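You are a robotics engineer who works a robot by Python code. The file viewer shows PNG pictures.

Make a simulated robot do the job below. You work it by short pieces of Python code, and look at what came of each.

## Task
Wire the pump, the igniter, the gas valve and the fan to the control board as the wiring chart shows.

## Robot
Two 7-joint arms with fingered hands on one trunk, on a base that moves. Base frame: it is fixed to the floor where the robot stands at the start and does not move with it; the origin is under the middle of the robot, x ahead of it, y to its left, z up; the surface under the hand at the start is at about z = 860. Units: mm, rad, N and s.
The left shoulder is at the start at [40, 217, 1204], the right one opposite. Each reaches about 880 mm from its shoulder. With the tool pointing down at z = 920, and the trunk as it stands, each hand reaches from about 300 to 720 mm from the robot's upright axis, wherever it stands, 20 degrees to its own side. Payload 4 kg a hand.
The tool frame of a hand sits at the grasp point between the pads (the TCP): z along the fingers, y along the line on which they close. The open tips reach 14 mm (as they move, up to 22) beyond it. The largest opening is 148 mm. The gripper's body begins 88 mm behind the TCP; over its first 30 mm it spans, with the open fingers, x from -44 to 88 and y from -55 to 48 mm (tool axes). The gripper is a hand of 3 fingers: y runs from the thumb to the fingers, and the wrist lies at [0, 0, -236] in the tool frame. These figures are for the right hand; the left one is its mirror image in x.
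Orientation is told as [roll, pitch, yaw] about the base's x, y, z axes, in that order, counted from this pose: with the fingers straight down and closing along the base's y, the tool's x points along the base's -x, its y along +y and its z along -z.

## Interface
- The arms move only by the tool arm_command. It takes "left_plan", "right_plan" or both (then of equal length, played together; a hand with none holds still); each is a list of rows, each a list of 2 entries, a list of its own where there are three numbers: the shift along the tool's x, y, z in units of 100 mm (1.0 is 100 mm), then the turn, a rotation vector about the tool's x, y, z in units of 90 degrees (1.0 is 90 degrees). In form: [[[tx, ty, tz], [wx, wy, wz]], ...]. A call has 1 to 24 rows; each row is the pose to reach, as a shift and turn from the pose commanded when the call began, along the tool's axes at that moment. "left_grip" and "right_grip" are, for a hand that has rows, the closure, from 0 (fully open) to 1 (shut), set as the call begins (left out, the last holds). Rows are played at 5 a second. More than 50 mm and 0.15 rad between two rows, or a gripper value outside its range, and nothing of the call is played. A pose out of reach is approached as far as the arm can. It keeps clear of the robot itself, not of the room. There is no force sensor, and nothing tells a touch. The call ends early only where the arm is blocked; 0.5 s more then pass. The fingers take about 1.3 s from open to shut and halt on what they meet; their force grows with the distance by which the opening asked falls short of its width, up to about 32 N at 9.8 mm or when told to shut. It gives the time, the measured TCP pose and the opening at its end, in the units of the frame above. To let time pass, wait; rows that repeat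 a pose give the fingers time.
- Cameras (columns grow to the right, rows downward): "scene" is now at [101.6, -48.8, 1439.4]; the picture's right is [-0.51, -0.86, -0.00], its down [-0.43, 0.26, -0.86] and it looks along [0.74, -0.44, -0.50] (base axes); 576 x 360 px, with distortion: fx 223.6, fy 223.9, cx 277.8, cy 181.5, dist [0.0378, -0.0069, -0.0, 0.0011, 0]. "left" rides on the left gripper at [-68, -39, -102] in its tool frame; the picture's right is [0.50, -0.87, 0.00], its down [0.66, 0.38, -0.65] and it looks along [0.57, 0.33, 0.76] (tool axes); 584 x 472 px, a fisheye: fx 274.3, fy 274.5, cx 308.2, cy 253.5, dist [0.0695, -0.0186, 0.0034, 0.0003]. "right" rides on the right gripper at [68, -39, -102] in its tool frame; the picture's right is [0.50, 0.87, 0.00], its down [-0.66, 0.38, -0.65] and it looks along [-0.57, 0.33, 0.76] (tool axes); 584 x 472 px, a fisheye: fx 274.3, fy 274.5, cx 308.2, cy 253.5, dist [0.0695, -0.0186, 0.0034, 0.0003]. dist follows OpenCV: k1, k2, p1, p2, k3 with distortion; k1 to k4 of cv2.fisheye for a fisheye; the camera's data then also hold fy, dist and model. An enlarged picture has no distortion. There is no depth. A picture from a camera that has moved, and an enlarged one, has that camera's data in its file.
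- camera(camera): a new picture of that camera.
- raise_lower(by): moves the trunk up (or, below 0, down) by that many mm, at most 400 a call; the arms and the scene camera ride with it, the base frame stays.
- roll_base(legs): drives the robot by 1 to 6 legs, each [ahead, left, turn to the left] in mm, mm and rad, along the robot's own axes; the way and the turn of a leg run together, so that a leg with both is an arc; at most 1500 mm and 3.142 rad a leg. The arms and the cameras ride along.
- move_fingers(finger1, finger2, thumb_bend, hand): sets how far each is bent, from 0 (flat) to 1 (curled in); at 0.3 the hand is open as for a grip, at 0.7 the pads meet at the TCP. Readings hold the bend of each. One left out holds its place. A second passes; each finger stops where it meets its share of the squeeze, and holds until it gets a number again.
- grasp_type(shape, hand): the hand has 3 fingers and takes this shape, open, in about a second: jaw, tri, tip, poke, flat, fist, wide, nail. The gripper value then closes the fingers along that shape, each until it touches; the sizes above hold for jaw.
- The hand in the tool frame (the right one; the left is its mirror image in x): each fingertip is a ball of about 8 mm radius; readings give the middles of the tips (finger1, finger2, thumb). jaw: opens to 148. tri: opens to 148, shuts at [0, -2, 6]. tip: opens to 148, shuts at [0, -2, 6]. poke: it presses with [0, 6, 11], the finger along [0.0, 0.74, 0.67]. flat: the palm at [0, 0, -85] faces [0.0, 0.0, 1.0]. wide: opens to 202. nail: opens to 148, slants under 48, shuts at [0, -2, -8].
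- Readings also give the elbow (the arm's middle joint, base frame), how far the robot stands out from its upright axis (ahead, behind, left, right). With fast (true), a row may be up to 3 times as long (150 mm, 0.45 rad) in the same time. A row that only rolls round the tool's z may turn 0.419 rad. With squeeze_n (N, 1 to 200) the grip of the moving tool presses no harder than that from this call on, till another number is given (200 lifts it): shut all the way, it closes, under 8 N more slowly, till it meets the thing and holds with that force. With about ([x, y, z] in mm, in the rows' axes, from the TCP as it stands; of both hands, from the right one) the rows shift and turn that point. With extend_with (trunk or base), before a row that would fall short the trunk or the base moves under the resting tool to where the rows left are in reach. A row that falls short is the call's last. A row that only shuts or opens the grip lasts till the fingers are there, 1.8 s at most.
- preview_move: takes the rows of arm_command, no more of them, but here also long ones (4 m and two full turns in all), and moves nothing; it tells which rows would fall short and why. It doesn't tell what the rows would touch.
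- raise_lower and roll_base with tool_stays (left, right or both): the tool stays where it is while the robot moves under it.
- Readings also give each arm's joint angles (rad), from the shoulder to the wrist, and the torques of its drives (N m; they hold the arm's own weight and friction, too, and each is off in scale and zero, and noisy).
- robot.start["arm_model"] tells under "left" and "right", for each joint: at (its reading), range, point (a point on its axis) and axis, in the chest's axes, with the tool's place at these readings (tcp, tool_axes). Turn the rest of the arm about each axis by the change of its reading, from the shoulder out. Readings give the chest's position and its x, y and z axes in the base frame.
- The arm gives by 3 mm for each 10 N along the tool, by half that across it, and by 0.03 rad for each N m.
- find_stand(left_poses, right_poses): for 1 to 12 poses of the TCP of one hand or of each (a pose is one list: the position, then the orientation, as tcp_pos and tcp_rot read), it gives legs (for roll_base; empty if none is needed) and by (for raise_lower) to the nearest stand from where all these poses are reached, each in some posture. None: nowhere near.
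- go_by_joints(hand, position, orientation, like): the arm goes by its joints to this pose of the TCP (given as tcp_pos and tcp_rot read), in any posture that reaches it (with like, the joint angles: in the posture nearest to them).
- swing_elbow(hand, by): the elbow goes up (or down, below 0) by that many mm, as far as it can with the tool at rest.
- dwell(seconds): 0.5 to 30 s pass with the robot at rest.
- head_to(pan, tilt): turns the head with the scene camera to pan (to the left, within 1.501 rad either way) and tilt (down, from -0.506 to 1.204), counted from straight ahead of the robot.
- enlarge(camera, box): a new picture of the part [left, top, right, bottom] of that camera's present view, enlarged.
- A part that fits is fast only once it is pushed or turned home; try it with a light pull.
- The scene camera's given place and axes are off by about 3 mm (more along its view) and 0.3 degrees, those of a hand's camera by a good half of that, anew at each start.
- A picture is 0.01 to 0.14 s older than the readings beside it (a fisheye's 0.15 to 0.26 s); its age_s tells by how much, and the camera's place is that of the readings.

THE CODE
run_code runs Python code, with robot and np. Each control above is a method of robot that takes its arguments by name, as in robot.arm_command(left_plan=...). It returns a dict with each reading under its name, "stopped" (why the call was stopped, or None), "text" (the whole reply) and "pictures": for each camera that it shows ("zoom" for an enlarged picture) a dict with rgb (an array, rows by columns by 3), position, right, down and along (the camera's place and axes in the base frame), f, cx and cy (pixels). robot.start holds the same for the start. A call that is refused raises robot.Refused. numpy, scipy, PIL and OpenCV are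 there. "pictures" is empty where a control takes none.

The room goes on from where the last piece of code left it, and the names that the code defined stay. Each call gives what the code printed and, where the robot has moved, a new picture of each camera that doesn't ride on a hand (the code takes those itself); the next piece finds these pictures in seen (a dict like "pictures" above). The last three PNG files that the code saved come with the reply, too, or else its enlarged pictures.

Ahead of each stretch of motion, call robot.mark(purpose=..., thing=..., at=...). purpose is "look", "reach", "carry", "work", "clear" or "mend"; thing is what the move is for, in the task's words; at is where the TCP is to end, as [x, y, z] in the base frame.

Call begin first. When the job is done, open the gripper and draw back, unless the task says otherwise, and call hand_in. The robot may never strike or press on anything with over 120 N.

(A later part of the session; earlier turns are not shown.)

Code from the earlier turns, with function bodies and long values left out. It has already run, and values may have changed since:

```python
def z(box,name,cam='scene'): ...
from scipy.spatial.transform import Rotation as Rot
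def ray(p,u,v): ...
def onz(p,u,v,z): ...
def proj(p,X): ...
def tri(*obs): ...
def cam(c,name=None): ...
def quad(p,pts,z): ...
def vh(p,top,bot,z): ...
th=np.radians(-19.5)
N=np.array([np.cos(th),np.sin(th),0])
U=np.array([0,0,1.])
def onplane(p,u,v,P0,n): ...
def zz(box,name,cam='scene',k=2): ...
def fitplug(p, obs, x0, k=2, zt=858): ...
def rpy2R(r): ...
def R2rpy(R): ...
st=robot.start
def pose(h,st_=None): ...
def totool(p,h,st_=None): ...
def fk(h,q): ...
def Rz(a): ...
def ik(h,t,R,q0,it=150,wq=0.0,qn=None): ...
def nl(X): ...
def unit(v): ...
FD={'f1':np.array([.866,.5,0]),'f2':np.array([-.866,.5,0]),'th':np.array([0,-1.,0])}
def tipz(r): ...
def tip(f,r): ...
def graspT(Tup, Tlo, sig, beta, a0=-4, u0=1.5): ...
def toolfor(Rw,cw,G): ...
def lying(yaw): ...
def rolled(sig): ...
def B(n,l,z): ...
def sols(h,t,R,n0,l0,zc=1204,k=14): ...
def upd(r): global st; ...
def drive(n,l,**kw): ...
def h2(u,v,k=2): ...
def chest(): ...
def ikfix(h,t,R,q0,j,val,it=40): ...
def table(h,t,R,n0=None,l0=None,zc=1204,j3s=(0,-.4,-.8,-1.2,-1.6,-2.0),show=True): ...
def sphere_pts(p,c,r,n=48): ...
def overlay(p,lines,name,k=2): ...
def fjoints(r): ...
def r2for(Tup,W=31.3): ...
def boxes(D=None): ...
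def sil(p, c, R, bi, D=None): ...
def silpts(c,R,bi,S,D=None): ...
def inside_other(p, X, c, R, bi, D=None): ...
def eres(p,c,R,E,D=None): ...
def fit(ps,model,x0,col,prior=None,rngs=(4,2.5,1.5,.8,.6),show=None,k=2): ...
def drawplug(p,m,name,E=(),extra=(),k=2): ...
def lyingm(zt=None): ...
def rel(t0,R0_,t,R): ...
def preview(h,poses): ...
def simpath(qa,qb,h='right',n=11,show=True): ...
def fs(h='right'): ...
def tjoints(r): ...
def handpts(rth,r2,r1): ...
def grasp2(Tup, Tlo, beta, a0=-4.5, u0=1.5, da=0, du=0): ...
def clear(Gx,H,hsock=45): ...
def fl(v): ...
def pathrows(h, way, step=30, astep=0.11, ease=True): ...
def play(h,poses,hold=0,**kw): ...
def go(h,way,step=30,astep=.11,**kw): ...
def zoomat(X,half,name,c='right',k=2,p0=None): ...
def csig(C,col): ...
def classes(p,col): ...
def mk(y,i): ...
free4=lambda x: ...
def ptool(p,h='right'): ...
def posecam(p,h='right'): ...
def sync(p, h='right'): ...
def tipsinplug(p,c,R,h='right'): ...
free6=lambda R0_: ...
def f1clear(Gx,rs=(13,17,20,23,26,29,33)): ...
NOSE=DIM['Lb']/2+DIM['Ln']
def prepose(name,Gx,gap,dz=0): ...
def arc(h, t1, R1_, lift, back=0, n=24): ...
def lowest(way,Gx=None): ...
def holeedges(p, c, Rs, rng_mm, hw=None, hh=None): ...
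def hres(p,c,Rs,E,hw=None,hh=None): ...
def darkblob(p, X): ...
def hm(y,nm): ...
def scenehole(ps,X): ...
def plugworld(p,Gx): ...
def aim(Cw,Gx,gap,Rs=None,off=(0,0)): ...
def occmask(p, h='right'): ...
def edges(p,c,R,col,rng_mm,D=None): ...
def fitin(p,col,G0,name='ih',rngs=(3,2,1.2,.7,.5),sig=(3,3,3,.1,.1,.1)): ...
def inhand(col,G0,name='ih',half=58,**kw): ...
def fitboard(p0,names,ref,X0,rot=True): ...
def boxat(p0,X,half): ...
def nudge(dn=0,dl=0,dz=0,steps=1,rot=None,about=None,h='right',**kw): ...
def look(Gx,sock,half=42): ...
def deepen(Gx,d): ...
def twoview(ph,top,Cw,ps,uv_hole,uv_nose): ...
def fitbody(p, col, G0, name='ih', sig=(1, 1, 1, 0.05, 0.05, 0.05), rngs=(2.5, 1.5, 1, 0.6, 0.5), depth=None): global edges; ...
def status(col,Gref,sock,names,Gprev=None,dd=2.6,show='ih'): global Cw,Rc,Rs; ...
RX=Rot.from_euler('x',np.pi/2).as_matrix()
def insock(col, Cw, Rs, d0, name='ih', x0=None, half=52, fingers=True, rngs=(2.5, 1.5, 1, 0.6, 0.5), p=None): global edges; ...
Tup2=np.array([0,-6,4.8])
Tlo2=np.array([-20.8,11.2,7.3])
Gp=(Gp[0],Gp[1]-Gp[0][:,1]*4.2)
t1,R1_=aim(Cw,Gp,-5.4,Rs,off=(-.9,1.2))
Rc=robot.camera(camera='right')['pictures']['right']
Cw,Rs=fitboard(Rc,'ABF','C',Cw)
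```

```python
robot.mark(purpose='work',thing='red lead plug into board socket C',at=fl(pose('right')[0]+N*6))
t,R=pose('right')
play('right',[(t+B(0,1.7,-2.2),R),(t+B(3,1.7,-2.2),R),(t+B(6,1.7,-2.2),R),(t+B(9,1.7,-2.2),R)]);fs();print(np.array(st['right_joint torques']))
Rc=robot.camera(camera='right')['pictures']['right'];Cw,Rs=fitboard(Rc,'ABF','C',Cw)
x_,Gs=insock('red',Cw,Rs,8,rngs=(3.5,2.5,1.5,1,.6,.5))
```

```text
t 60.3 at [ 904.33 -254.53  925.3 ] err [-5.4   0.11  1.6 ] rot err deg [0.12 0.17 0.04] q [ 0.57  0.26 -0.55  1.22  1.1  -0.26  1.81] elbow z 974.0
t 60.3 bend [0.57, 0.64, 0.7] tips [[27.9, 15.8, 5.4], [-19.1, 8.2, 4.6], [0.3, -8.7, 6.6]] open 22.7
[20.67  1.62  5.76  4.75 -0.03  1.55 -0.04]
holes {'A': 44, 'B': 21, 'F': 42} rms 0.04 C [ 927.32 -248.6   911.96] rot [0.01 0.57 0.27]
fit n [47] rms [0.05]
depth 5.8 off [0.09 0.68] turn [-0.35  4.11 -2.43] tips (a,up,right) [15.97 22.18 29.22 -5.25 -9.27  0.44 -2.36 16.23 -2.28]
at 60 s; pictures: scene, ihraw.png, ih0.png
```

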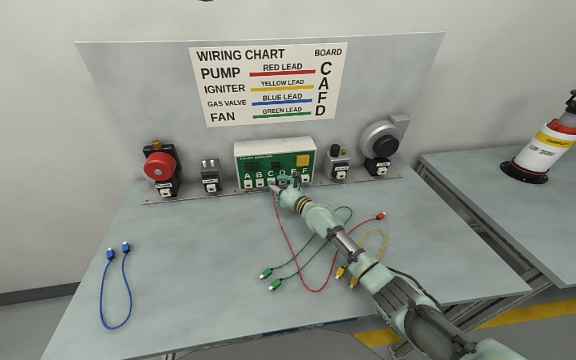

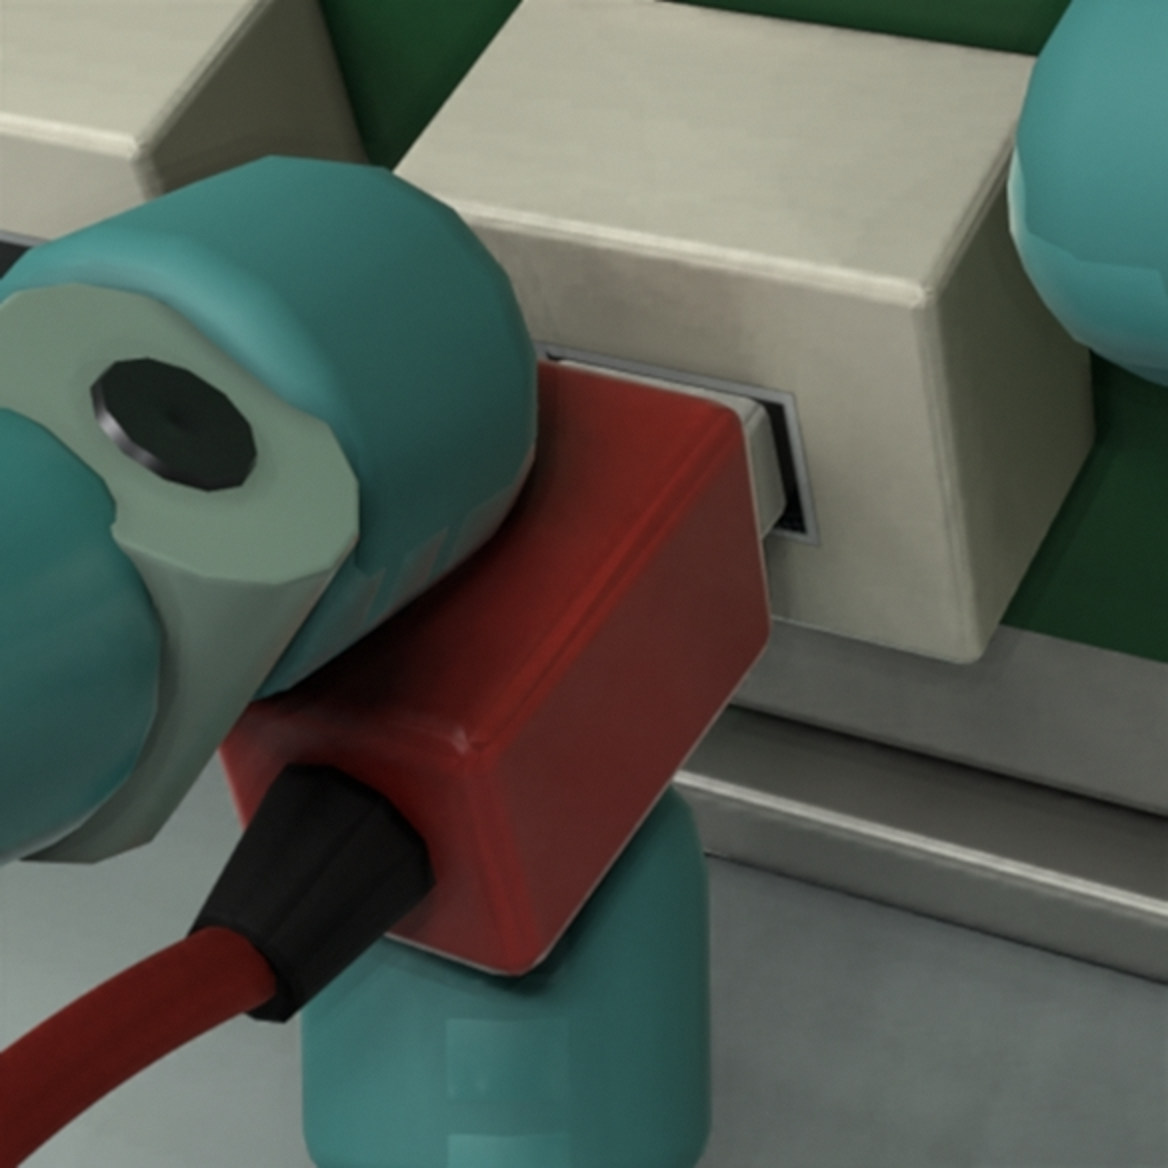

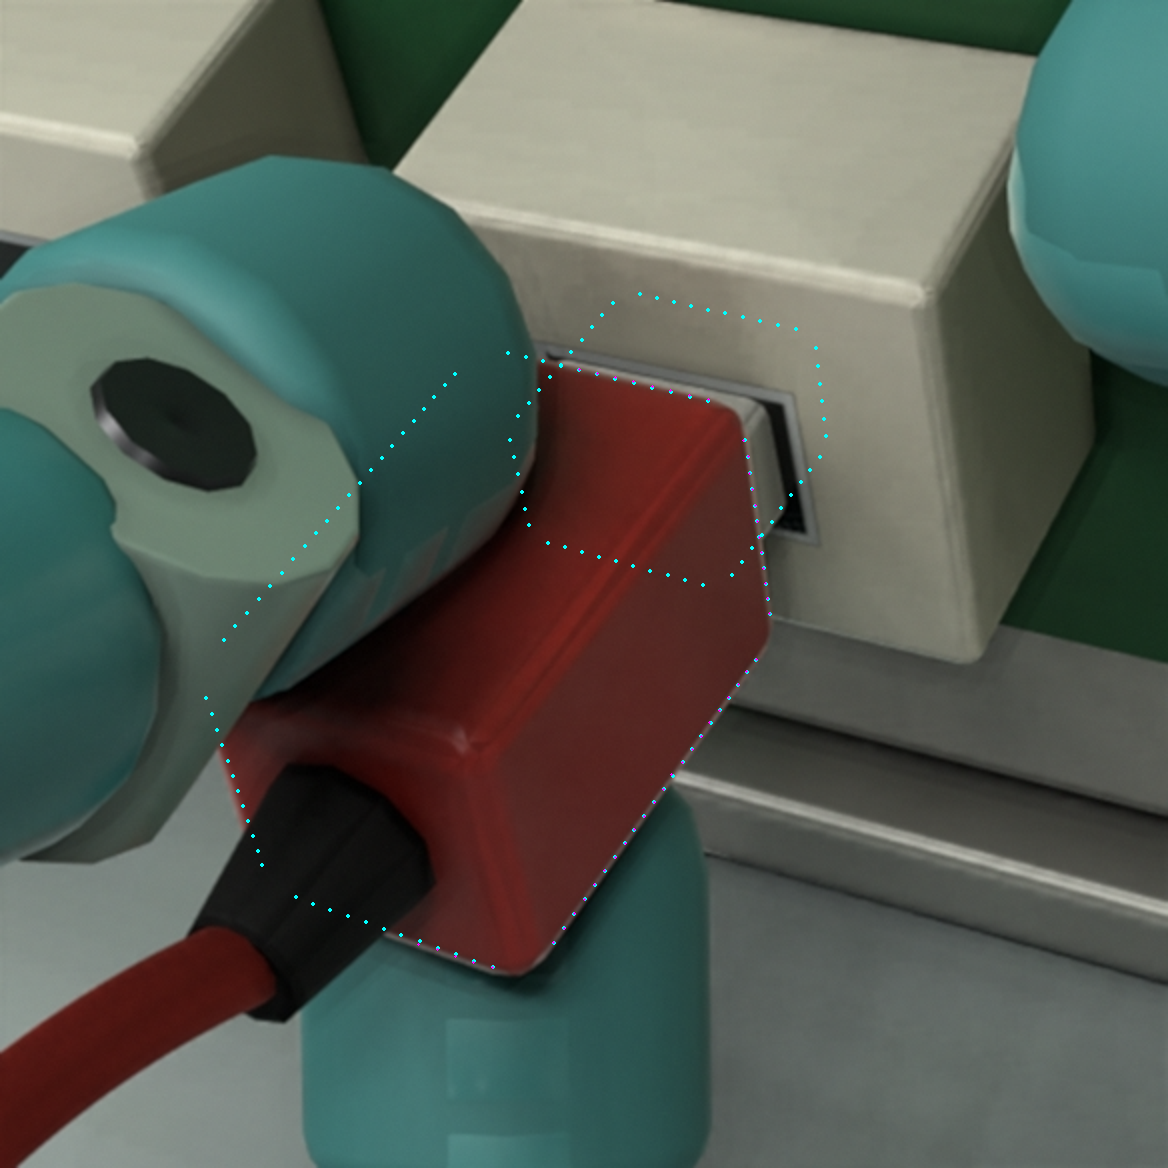

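```python
def chk(col='red',sock='C',names='ABF',d0=6,**kw):
    global Rc,Cw,Rs
    Rc=robot.camera(camera='right')['pictures']['right'];Cw,Rs=fitboard(Rc,names,sock,Cw)
    return insock(col,Cw,Rs,d0,**kw)
t,R=pose('right')
play('right',[(t+B(0,-.5,-1.1),R),(t+B(0,-1,-2.2),R),(t+B(.5,-1,-2.2),R)]);fs();print(np.array(st['right_joint torques']))
x_,Gs=chk(d0=7.5,rngs=(3.5,2.5,1.5,1,.6,.5))
```

```text
t 61.5 at [ 904.78 -254.58  924.8 ] err [-0.06  0.94  1.7 ] rot err deg [-0.04 -0.22  0.21] q [ 0.58  0.27 -0.56  1.21  1.11 -0.25  1.8 ] elbow z 976.7
t 61.5 bend [0.57, 0.64, 0.7] tips [[28.0, 15.1, 6.4], [-19.1, 8.2, 4.6], [0.1, -9.7, 6.7]] open 22.7
[19.61  3.12  6.01  3.86 -0.07  1.46  0.  ]
holes {'A': 44, 'B': 23, 'F': 42} rms 0.04 C [ 927.35 -248.93  911.59] rot [0.02 0.47 0.26]
fit n [48] rms [0.06]
depth 5.9 off [0.05 0.73] turn [-0.66  3.1  -2.83] tips (a,up,right) [17.59 22.03 28.23 -5.05 -9.32  0.41 -2.11 16.62 -3.02]
at 62 s; pictures: scene, ihraw.png, ih0.png
```

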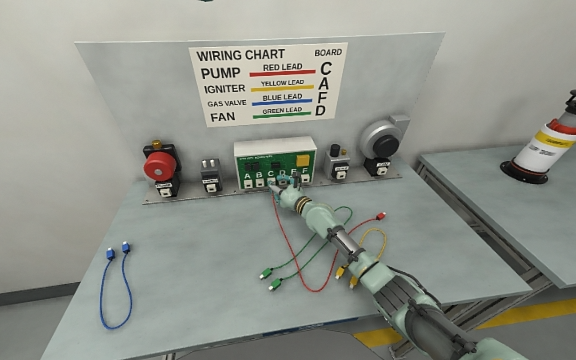

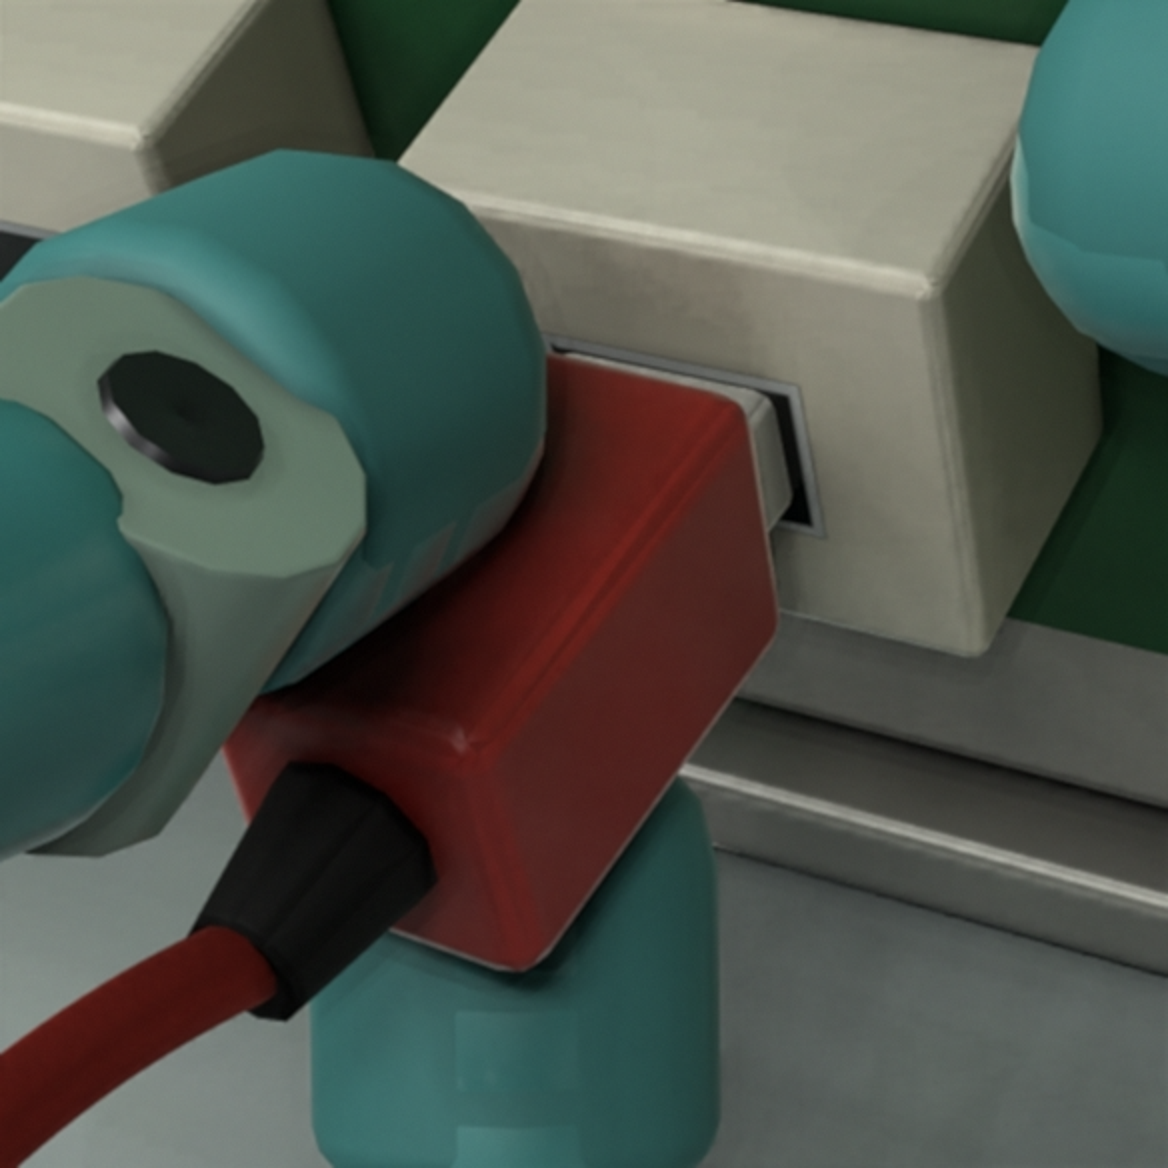

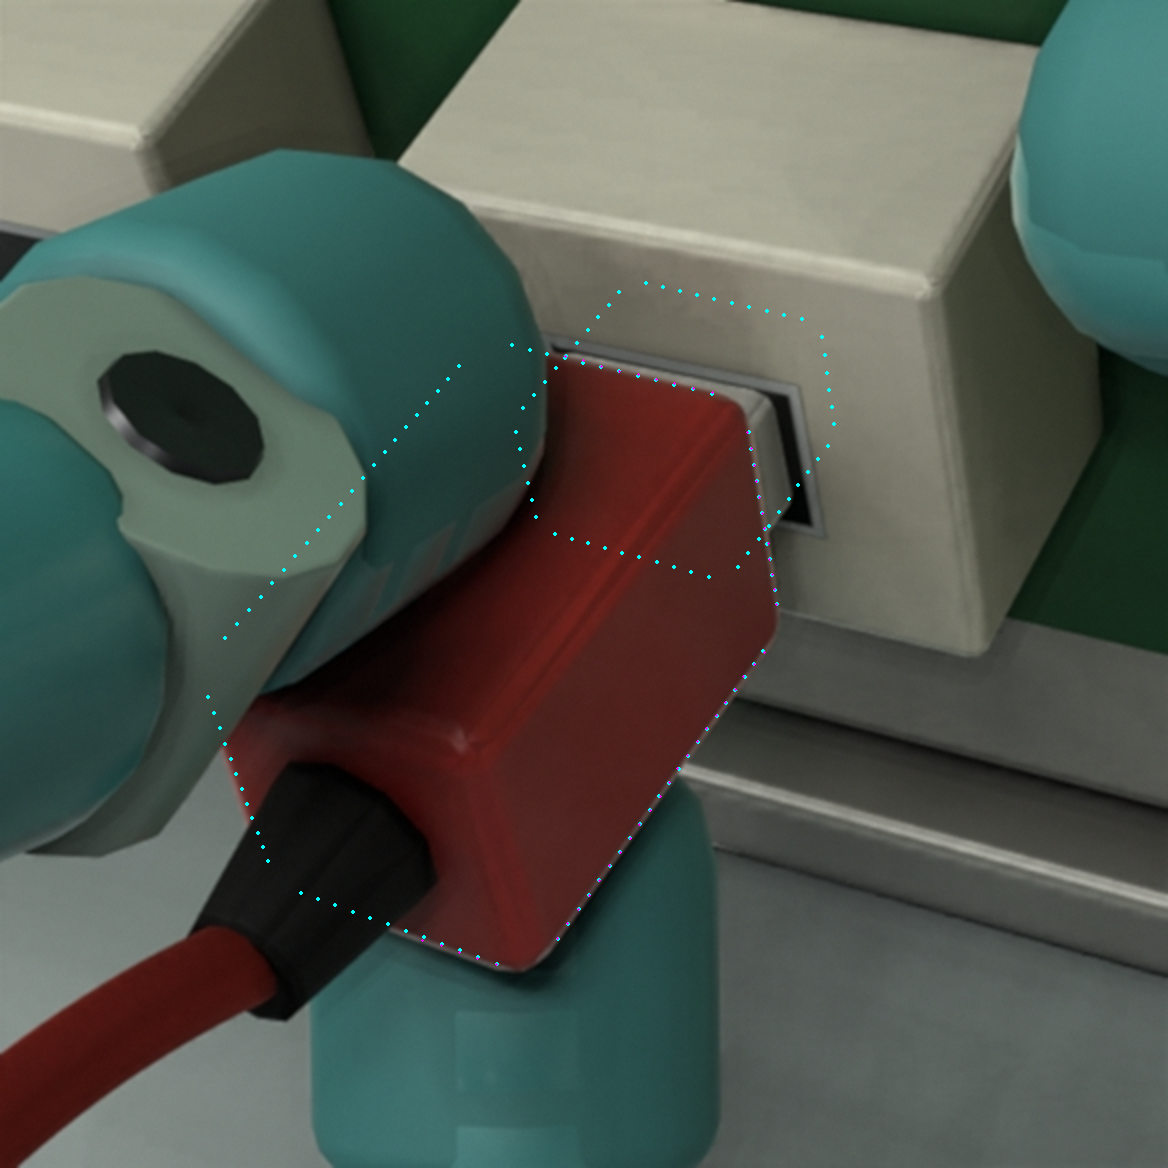

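```python
def wrench(dtau):
    c_,Rb_=chest();p_,R_,pts,axs=fk('right',st['right_joint angles']);J=np.cross(axs,p_-pts)/1000
    w=np.array([1,1,1,1,4,4,4.]);F=np.linalg.lstsq(J*w[:,None],np.array(dtau)*w,rcond=None)[0];return nl(Rb_@F)
print('force by the hand (n,l,z)',wrench(np.array(st['right_joint torques'])-[16.2,.69,3.6,5.7,.13,.69,.08]))
robot.mark(purpose='mend',thing='red lead plug, half in socket C: set the fingertips behind it',at=fl(pose('right')[0]-N*20))
t,R=pose('right');play('right',[(t+B(-3,0,1),R),(t+B(-5.5,0,2),R)])
upd(robot.move_fingers(finger2=0.575,hand='right'));fs();print(np.array(st['right_joint torques']))
x_,Gs=chk(d0=6)
```

```text
force by the hand (n,l,z) [11.84 -1.9  -1.08]
t 62.3 at [ 903.73 -254.32  925.4 ] err [ 4.45  0.27 -1.4 ] rot err deg [-0.01  0.2  -0.16] q [ 0.56  0.26 -0.52  1.24  1.07 -0.28  1.82] elbow z 968.6
t 63.8 bend [0.57, 0.57, 0.71] tips [[28.9, 16.0, 6.3], [-28.7, 16.1, 4.4], [0.5, -6.1, 5.4]] open 20.5
[14.52  1.24  3.14  4.94  0.09  0.59  0.03]
holes {'A': 44, 'B': 35, 'F': 42} rms 0.05 C [ 927.57 -248.97  911.03] rot [0.02 0.35 0.29]
fit n [43] rms [0.06]
depth 5.4 off [-0.43  0.05] turn [-0.67 -2.47  2.22] tips (a,up,right) [ 17.5   24.3   29.89  -8.39 -17.11  -0.71  -0.32  18.69  -0.88]
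at 64 s; pictures: scene, ihraw.png, ih0.png
```

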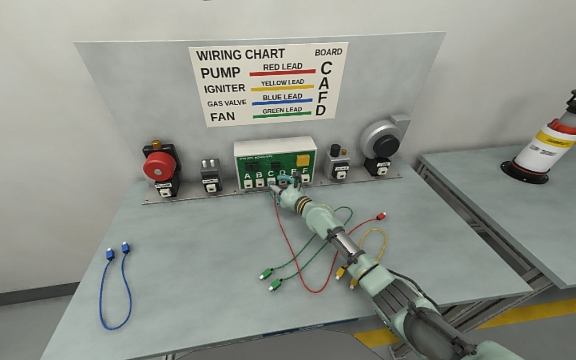

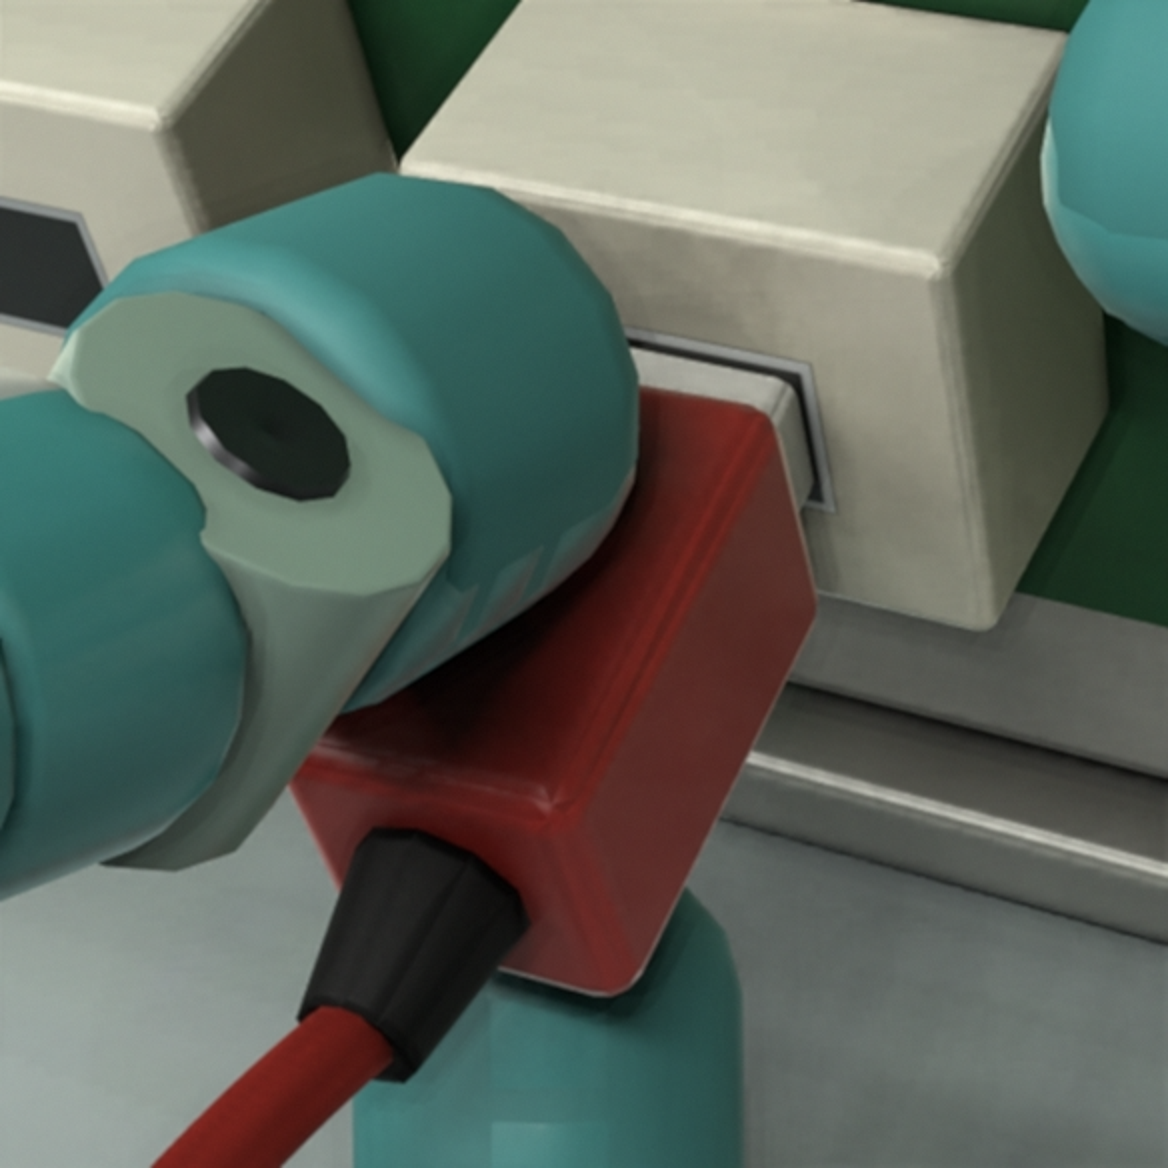

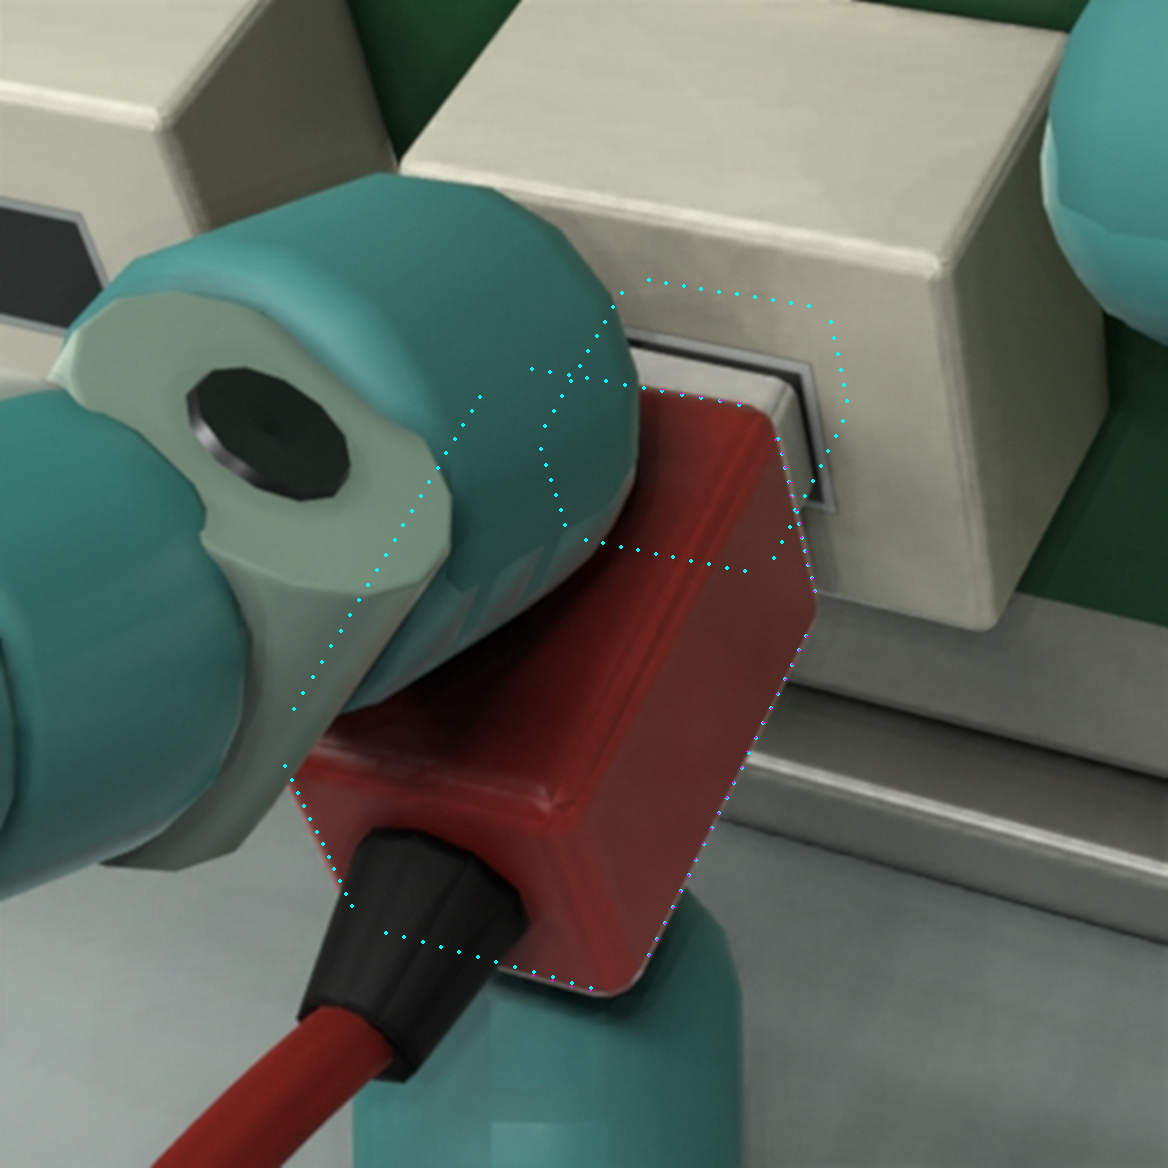

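```python
TupU=np.array([0,-6.4,5.0]);TloU=FD['f2']*15.4+[0,0,6]
Gq=grasp2(TupU,TloU,np.radians(61),a0=-24.5,u0=0.0,da=1.0,du=0)
Gq=(Gq[0],Gq[1]-Gq[0][:,1]*3.6)
print('tips',((np.array([TupU,TloU])-Gq[1])@Gq[0]).ravel());f1clear(Gq,(32,))
sync(Rc);t,R=pose('right');t1,R1_=aim(Cw,Gq,-5.4,Rs,off=(-.6,-.5))
print('turn',np.degrees(Rz(-th)@Rot.from_matrix(R1_@R.T).as_rotvec()),'shift',nl(t1-t));lowest([(t1,R1_)])
dn=(t1-t)@N
go('right',[(t+N*dn*.75+U*.7,R),(t1,R1_)],step=7,astep=.06)
upd(robot.move_fingers(finger2=0.66,hand='right'));fs();tq0=np.array(st['right_joint torques']);print(tq0)
x_,Gs=chk(d0=5.4,half=66)
```

```text
tips [-24.   13.3  -0.  -25.   -6.1  -0. ]
wrist elevation 5.5, lean 60.9
32 tip [-5.66 15.08 30.52] face, own, next housing [23.76 15.56  9.88]
turn [ 7.34  1.25 -0.74] shift [-22.39  -0.43  -5.68]
lowest (np.float64(4.903462154079989), 'f2pip') foremost (np.float64(913.678706229359), 'f1tip')
t 65.6 at [ 884.16 -256.26  918.8 ] err [ 0.44 -0.09 -1.05] rot err deg [ 0.02  0.26 -0.18] q [ 0.49  0.27 -0.51  1.3   1.13 -0.22  1.84] elbow z 959.0
t 66.6 bend [0.57, 0.63, 0.71] tips [[28.9, 16.0, 6.3], [-17.8, 10.9, 7.4], [0.5, -4.9, 5.2]] open 20.0
[14.3   1.76  3.46  5.25  0.07  0.44  0.04]
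holes {'A': 44, 'B': 44, 'F': 28} rms 0.06 C [ 928.25 -247.36  910.94] rot [-0.01  0.54  0.19]
fit n [65] rms [0.06]
depth 4.4 off [-0.84  0.5 ] turn [-1.13 -4.96  2.2 ] tips (a,up,right) [ -3.34  13.71  31.13 -24.23 -11.13  -2.85 -20.65  12.66   0.41]
at 67 s; pictures: scene, ihraw.png, ih0.png
```

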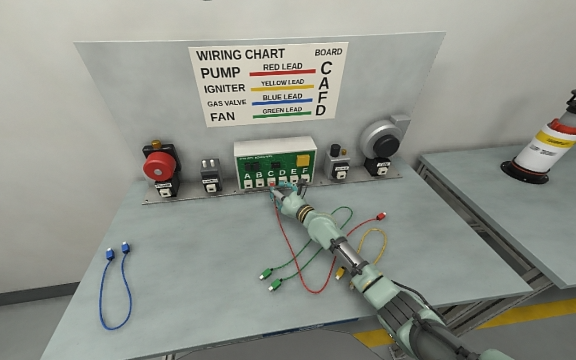

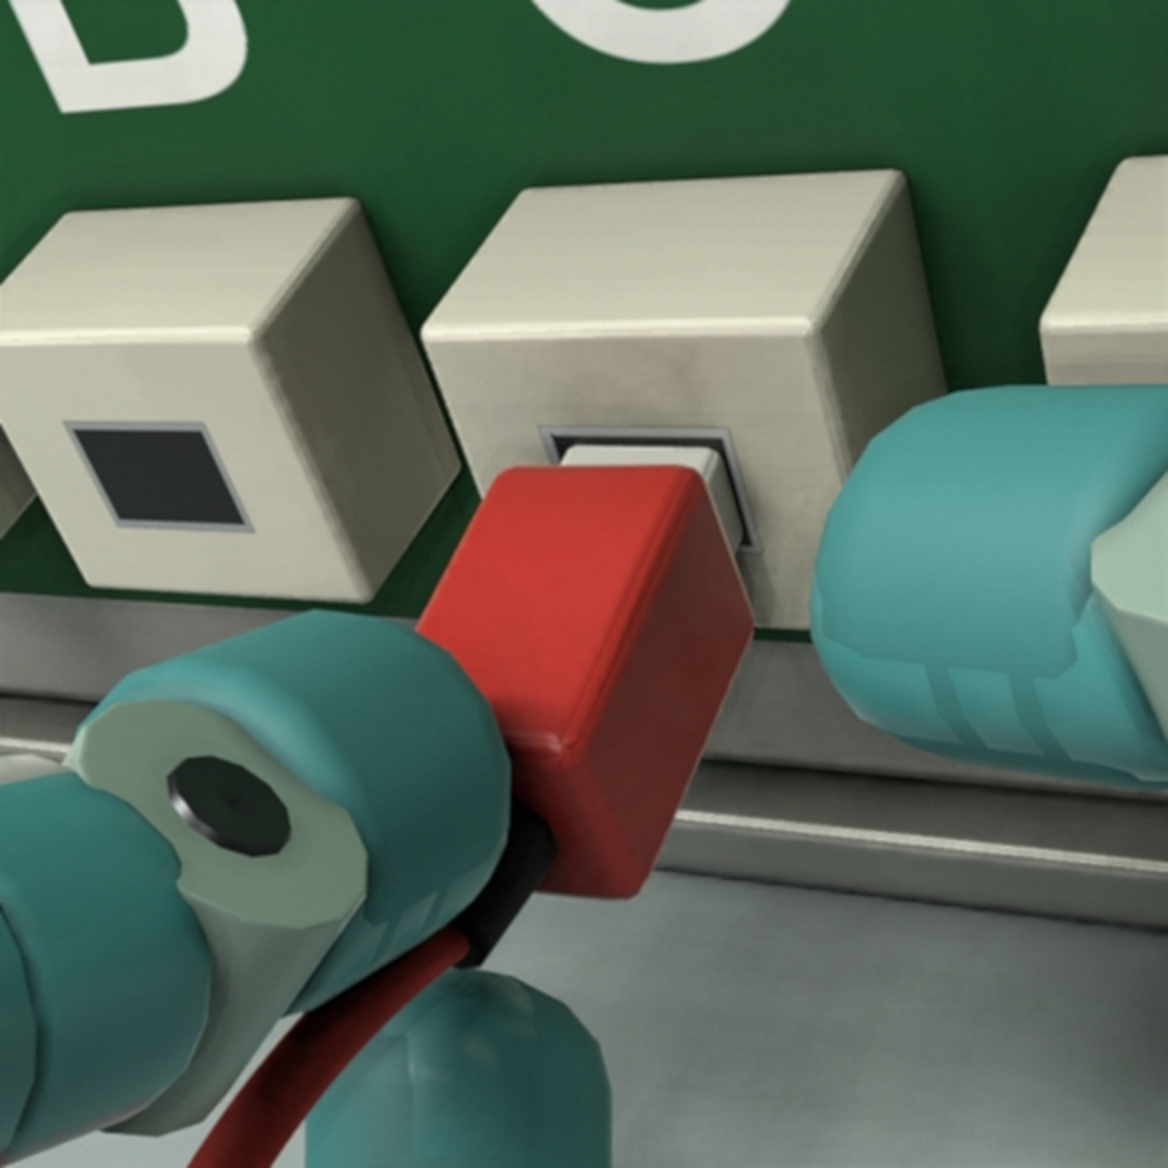

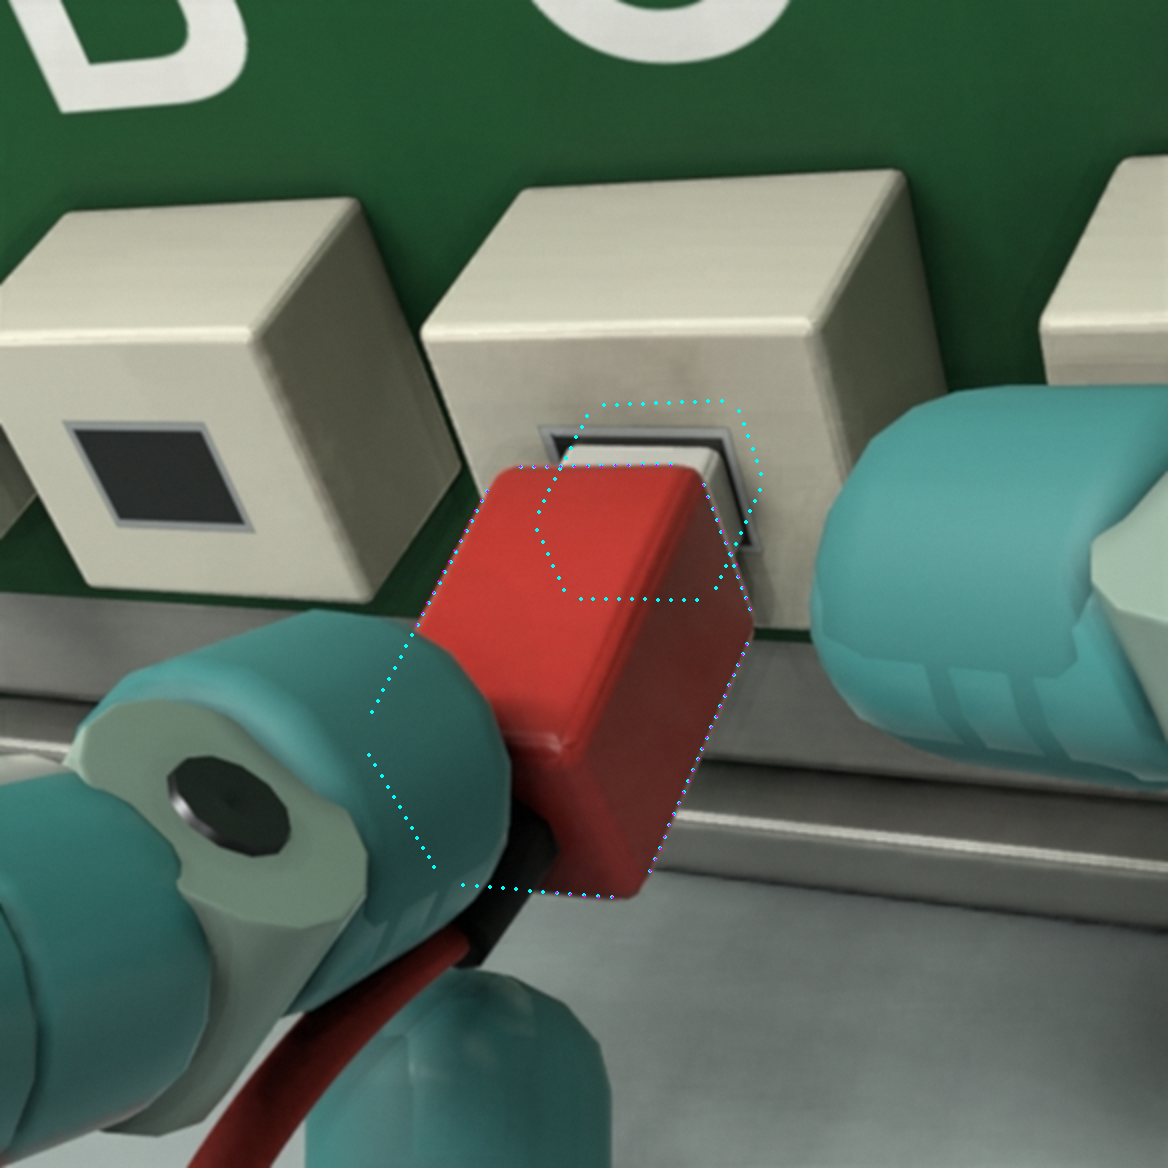

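```python
t,R=pose('right');play('right',[(t+B(-.5,0,3.2),R)]);fs()
upd(robot.move_fingers(finger2=0.685,hand='right'));fs();tq0=np.array(st['right_joint torques']);print(tq0)
x_,Gs=chk(d0=5.2,half=66)
```

```text
t 67.4 at [ 882.44 -255.91  922.  ] err [ 0.23 -0.73  0.7 ] rot err deg [0. 0. 0.] q [ 0.48  0.27 -0.5   1.31  1.12 -0.24  1.85] elbow z 954.8
t 67.4 bend [0.57, 0.63, 0.71] tips [[28.9, 16.0, 6.3], [-17.8, 10.9, 7.4], [0.5, -4.9, 5.2]] open 20.1
t 68.7 bend [0.57, 0.67, 0.7] tips [[28.9, 16.0, 6.3], [-11.8, 5.1, 6.1], [-0.1, -6.5, 5.1]] open 20.8
[16.8   2.2   4.17  5.89  0.15  1.13  0.04]
holes {'A': 44, 'B': 44, 'F': 30} rms 0.06 C [ 927.93 -248.54  911.79] rot [-0.03  0.41  0.14]
fit n [68] rms [0.05]
depth 4.0 off [-0.82  0.79] turn [-1.04  1.62  2.33] tips (a,up,right) [ -6.17  12.75  31.09 -24.45  -6.01  -1.91 -23.9   10.46  -0.99]
at 69 s; pictures: scene, ihraw.png, ih0.png
```

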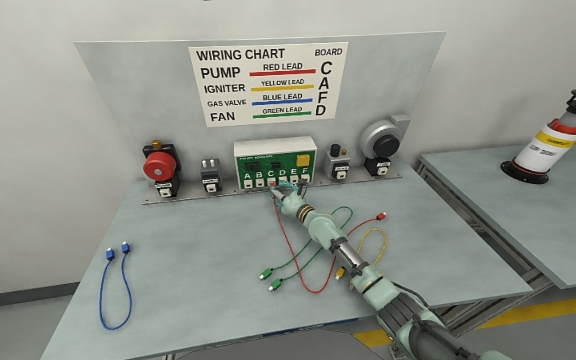

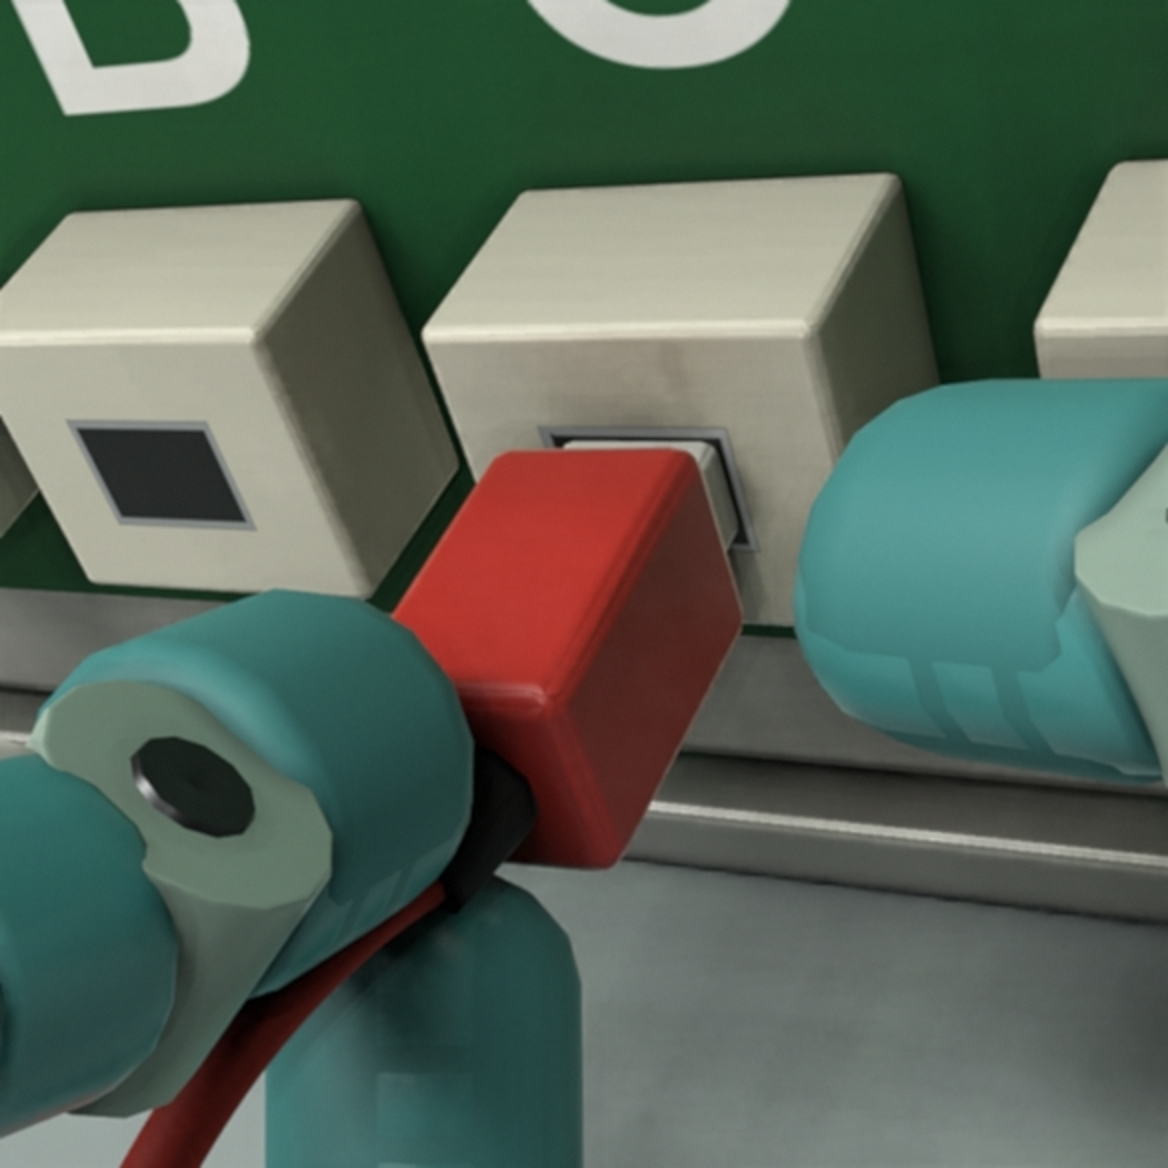

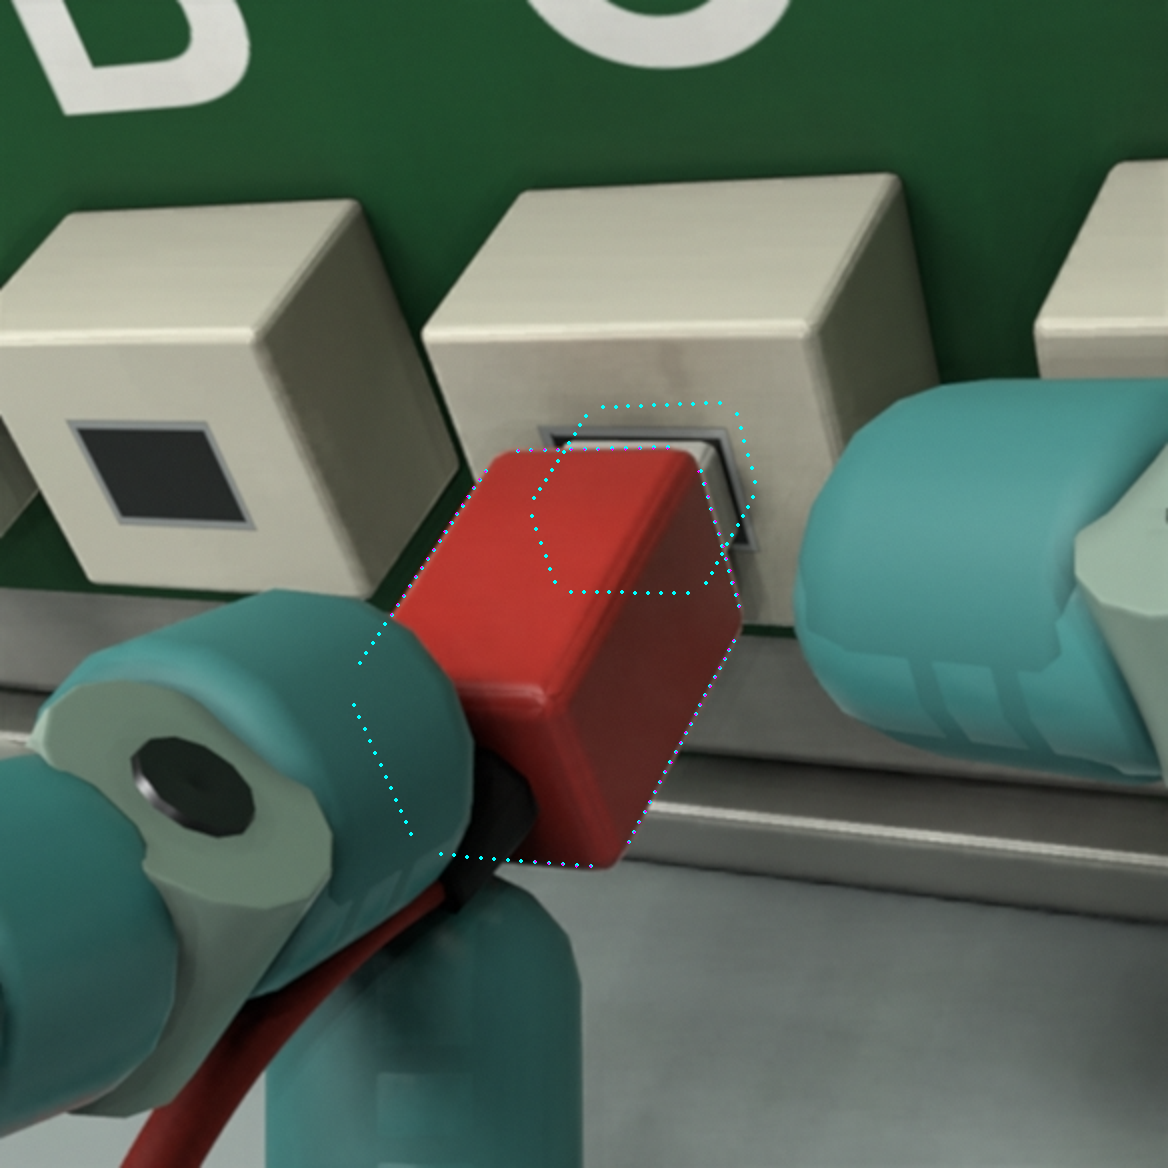

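```python
robot.mark(purpose='work',thing='red lead plug, push home in socket C',at=fl(pose('right')[0]+N*11))
t,R=pose('right');play('right',[(t+B(x,0,-1.2*min(1,x/6)),R) for x in(3,6,8.5,11)]);fs();tq=np.array(st['right_joint torques']);print(tq,'force',wrench(tq-[15.6,1.3,3.6,5.5,.1,.65,.06]))
x_,Gs=chk(d0=6.5,half=62,rngs=(3.5,2.5,1.5,1,.6,.5))
```

```text
t 70.1 at [ 887.64 -255.03  920.1 ] err [-5.13  0.49  0.9 ] rot err deg [-0.16  0.14  0.19] q [ 0.53  0.29 -0.57  1.26  1.18 -0.19  1.82] elbow z 966.6
t 70.1 bend [0.57, 0.67, 0.7] tips [[28.9, 16.0, 6.3], [-11.9, 6.1, 5.8], [-0.1, -7.2, 6.2]] open 21.5
[19.84  3.53  6.82  4.35  0.03  1.82  0.01] force [10.87 -2.48  0.82]
holes {'A': 44, 'B': 44, 'F': 24} rms 0.06 C [ 928.45 -247.42  912.73] rot [-0.02  0.33  0.17]
fit n [67] rms [0.04]
depth 8.8 off [-0.84  0.72] turn [-0.98  0.66  4.15] tips (a,up,right) [ -4.68  11.18  30.05 -22.54  -8.11  -2.7  -20.76   9.57  -3.39]
at 70 s; pictures: scene, ihraw.png, ih0.png
```

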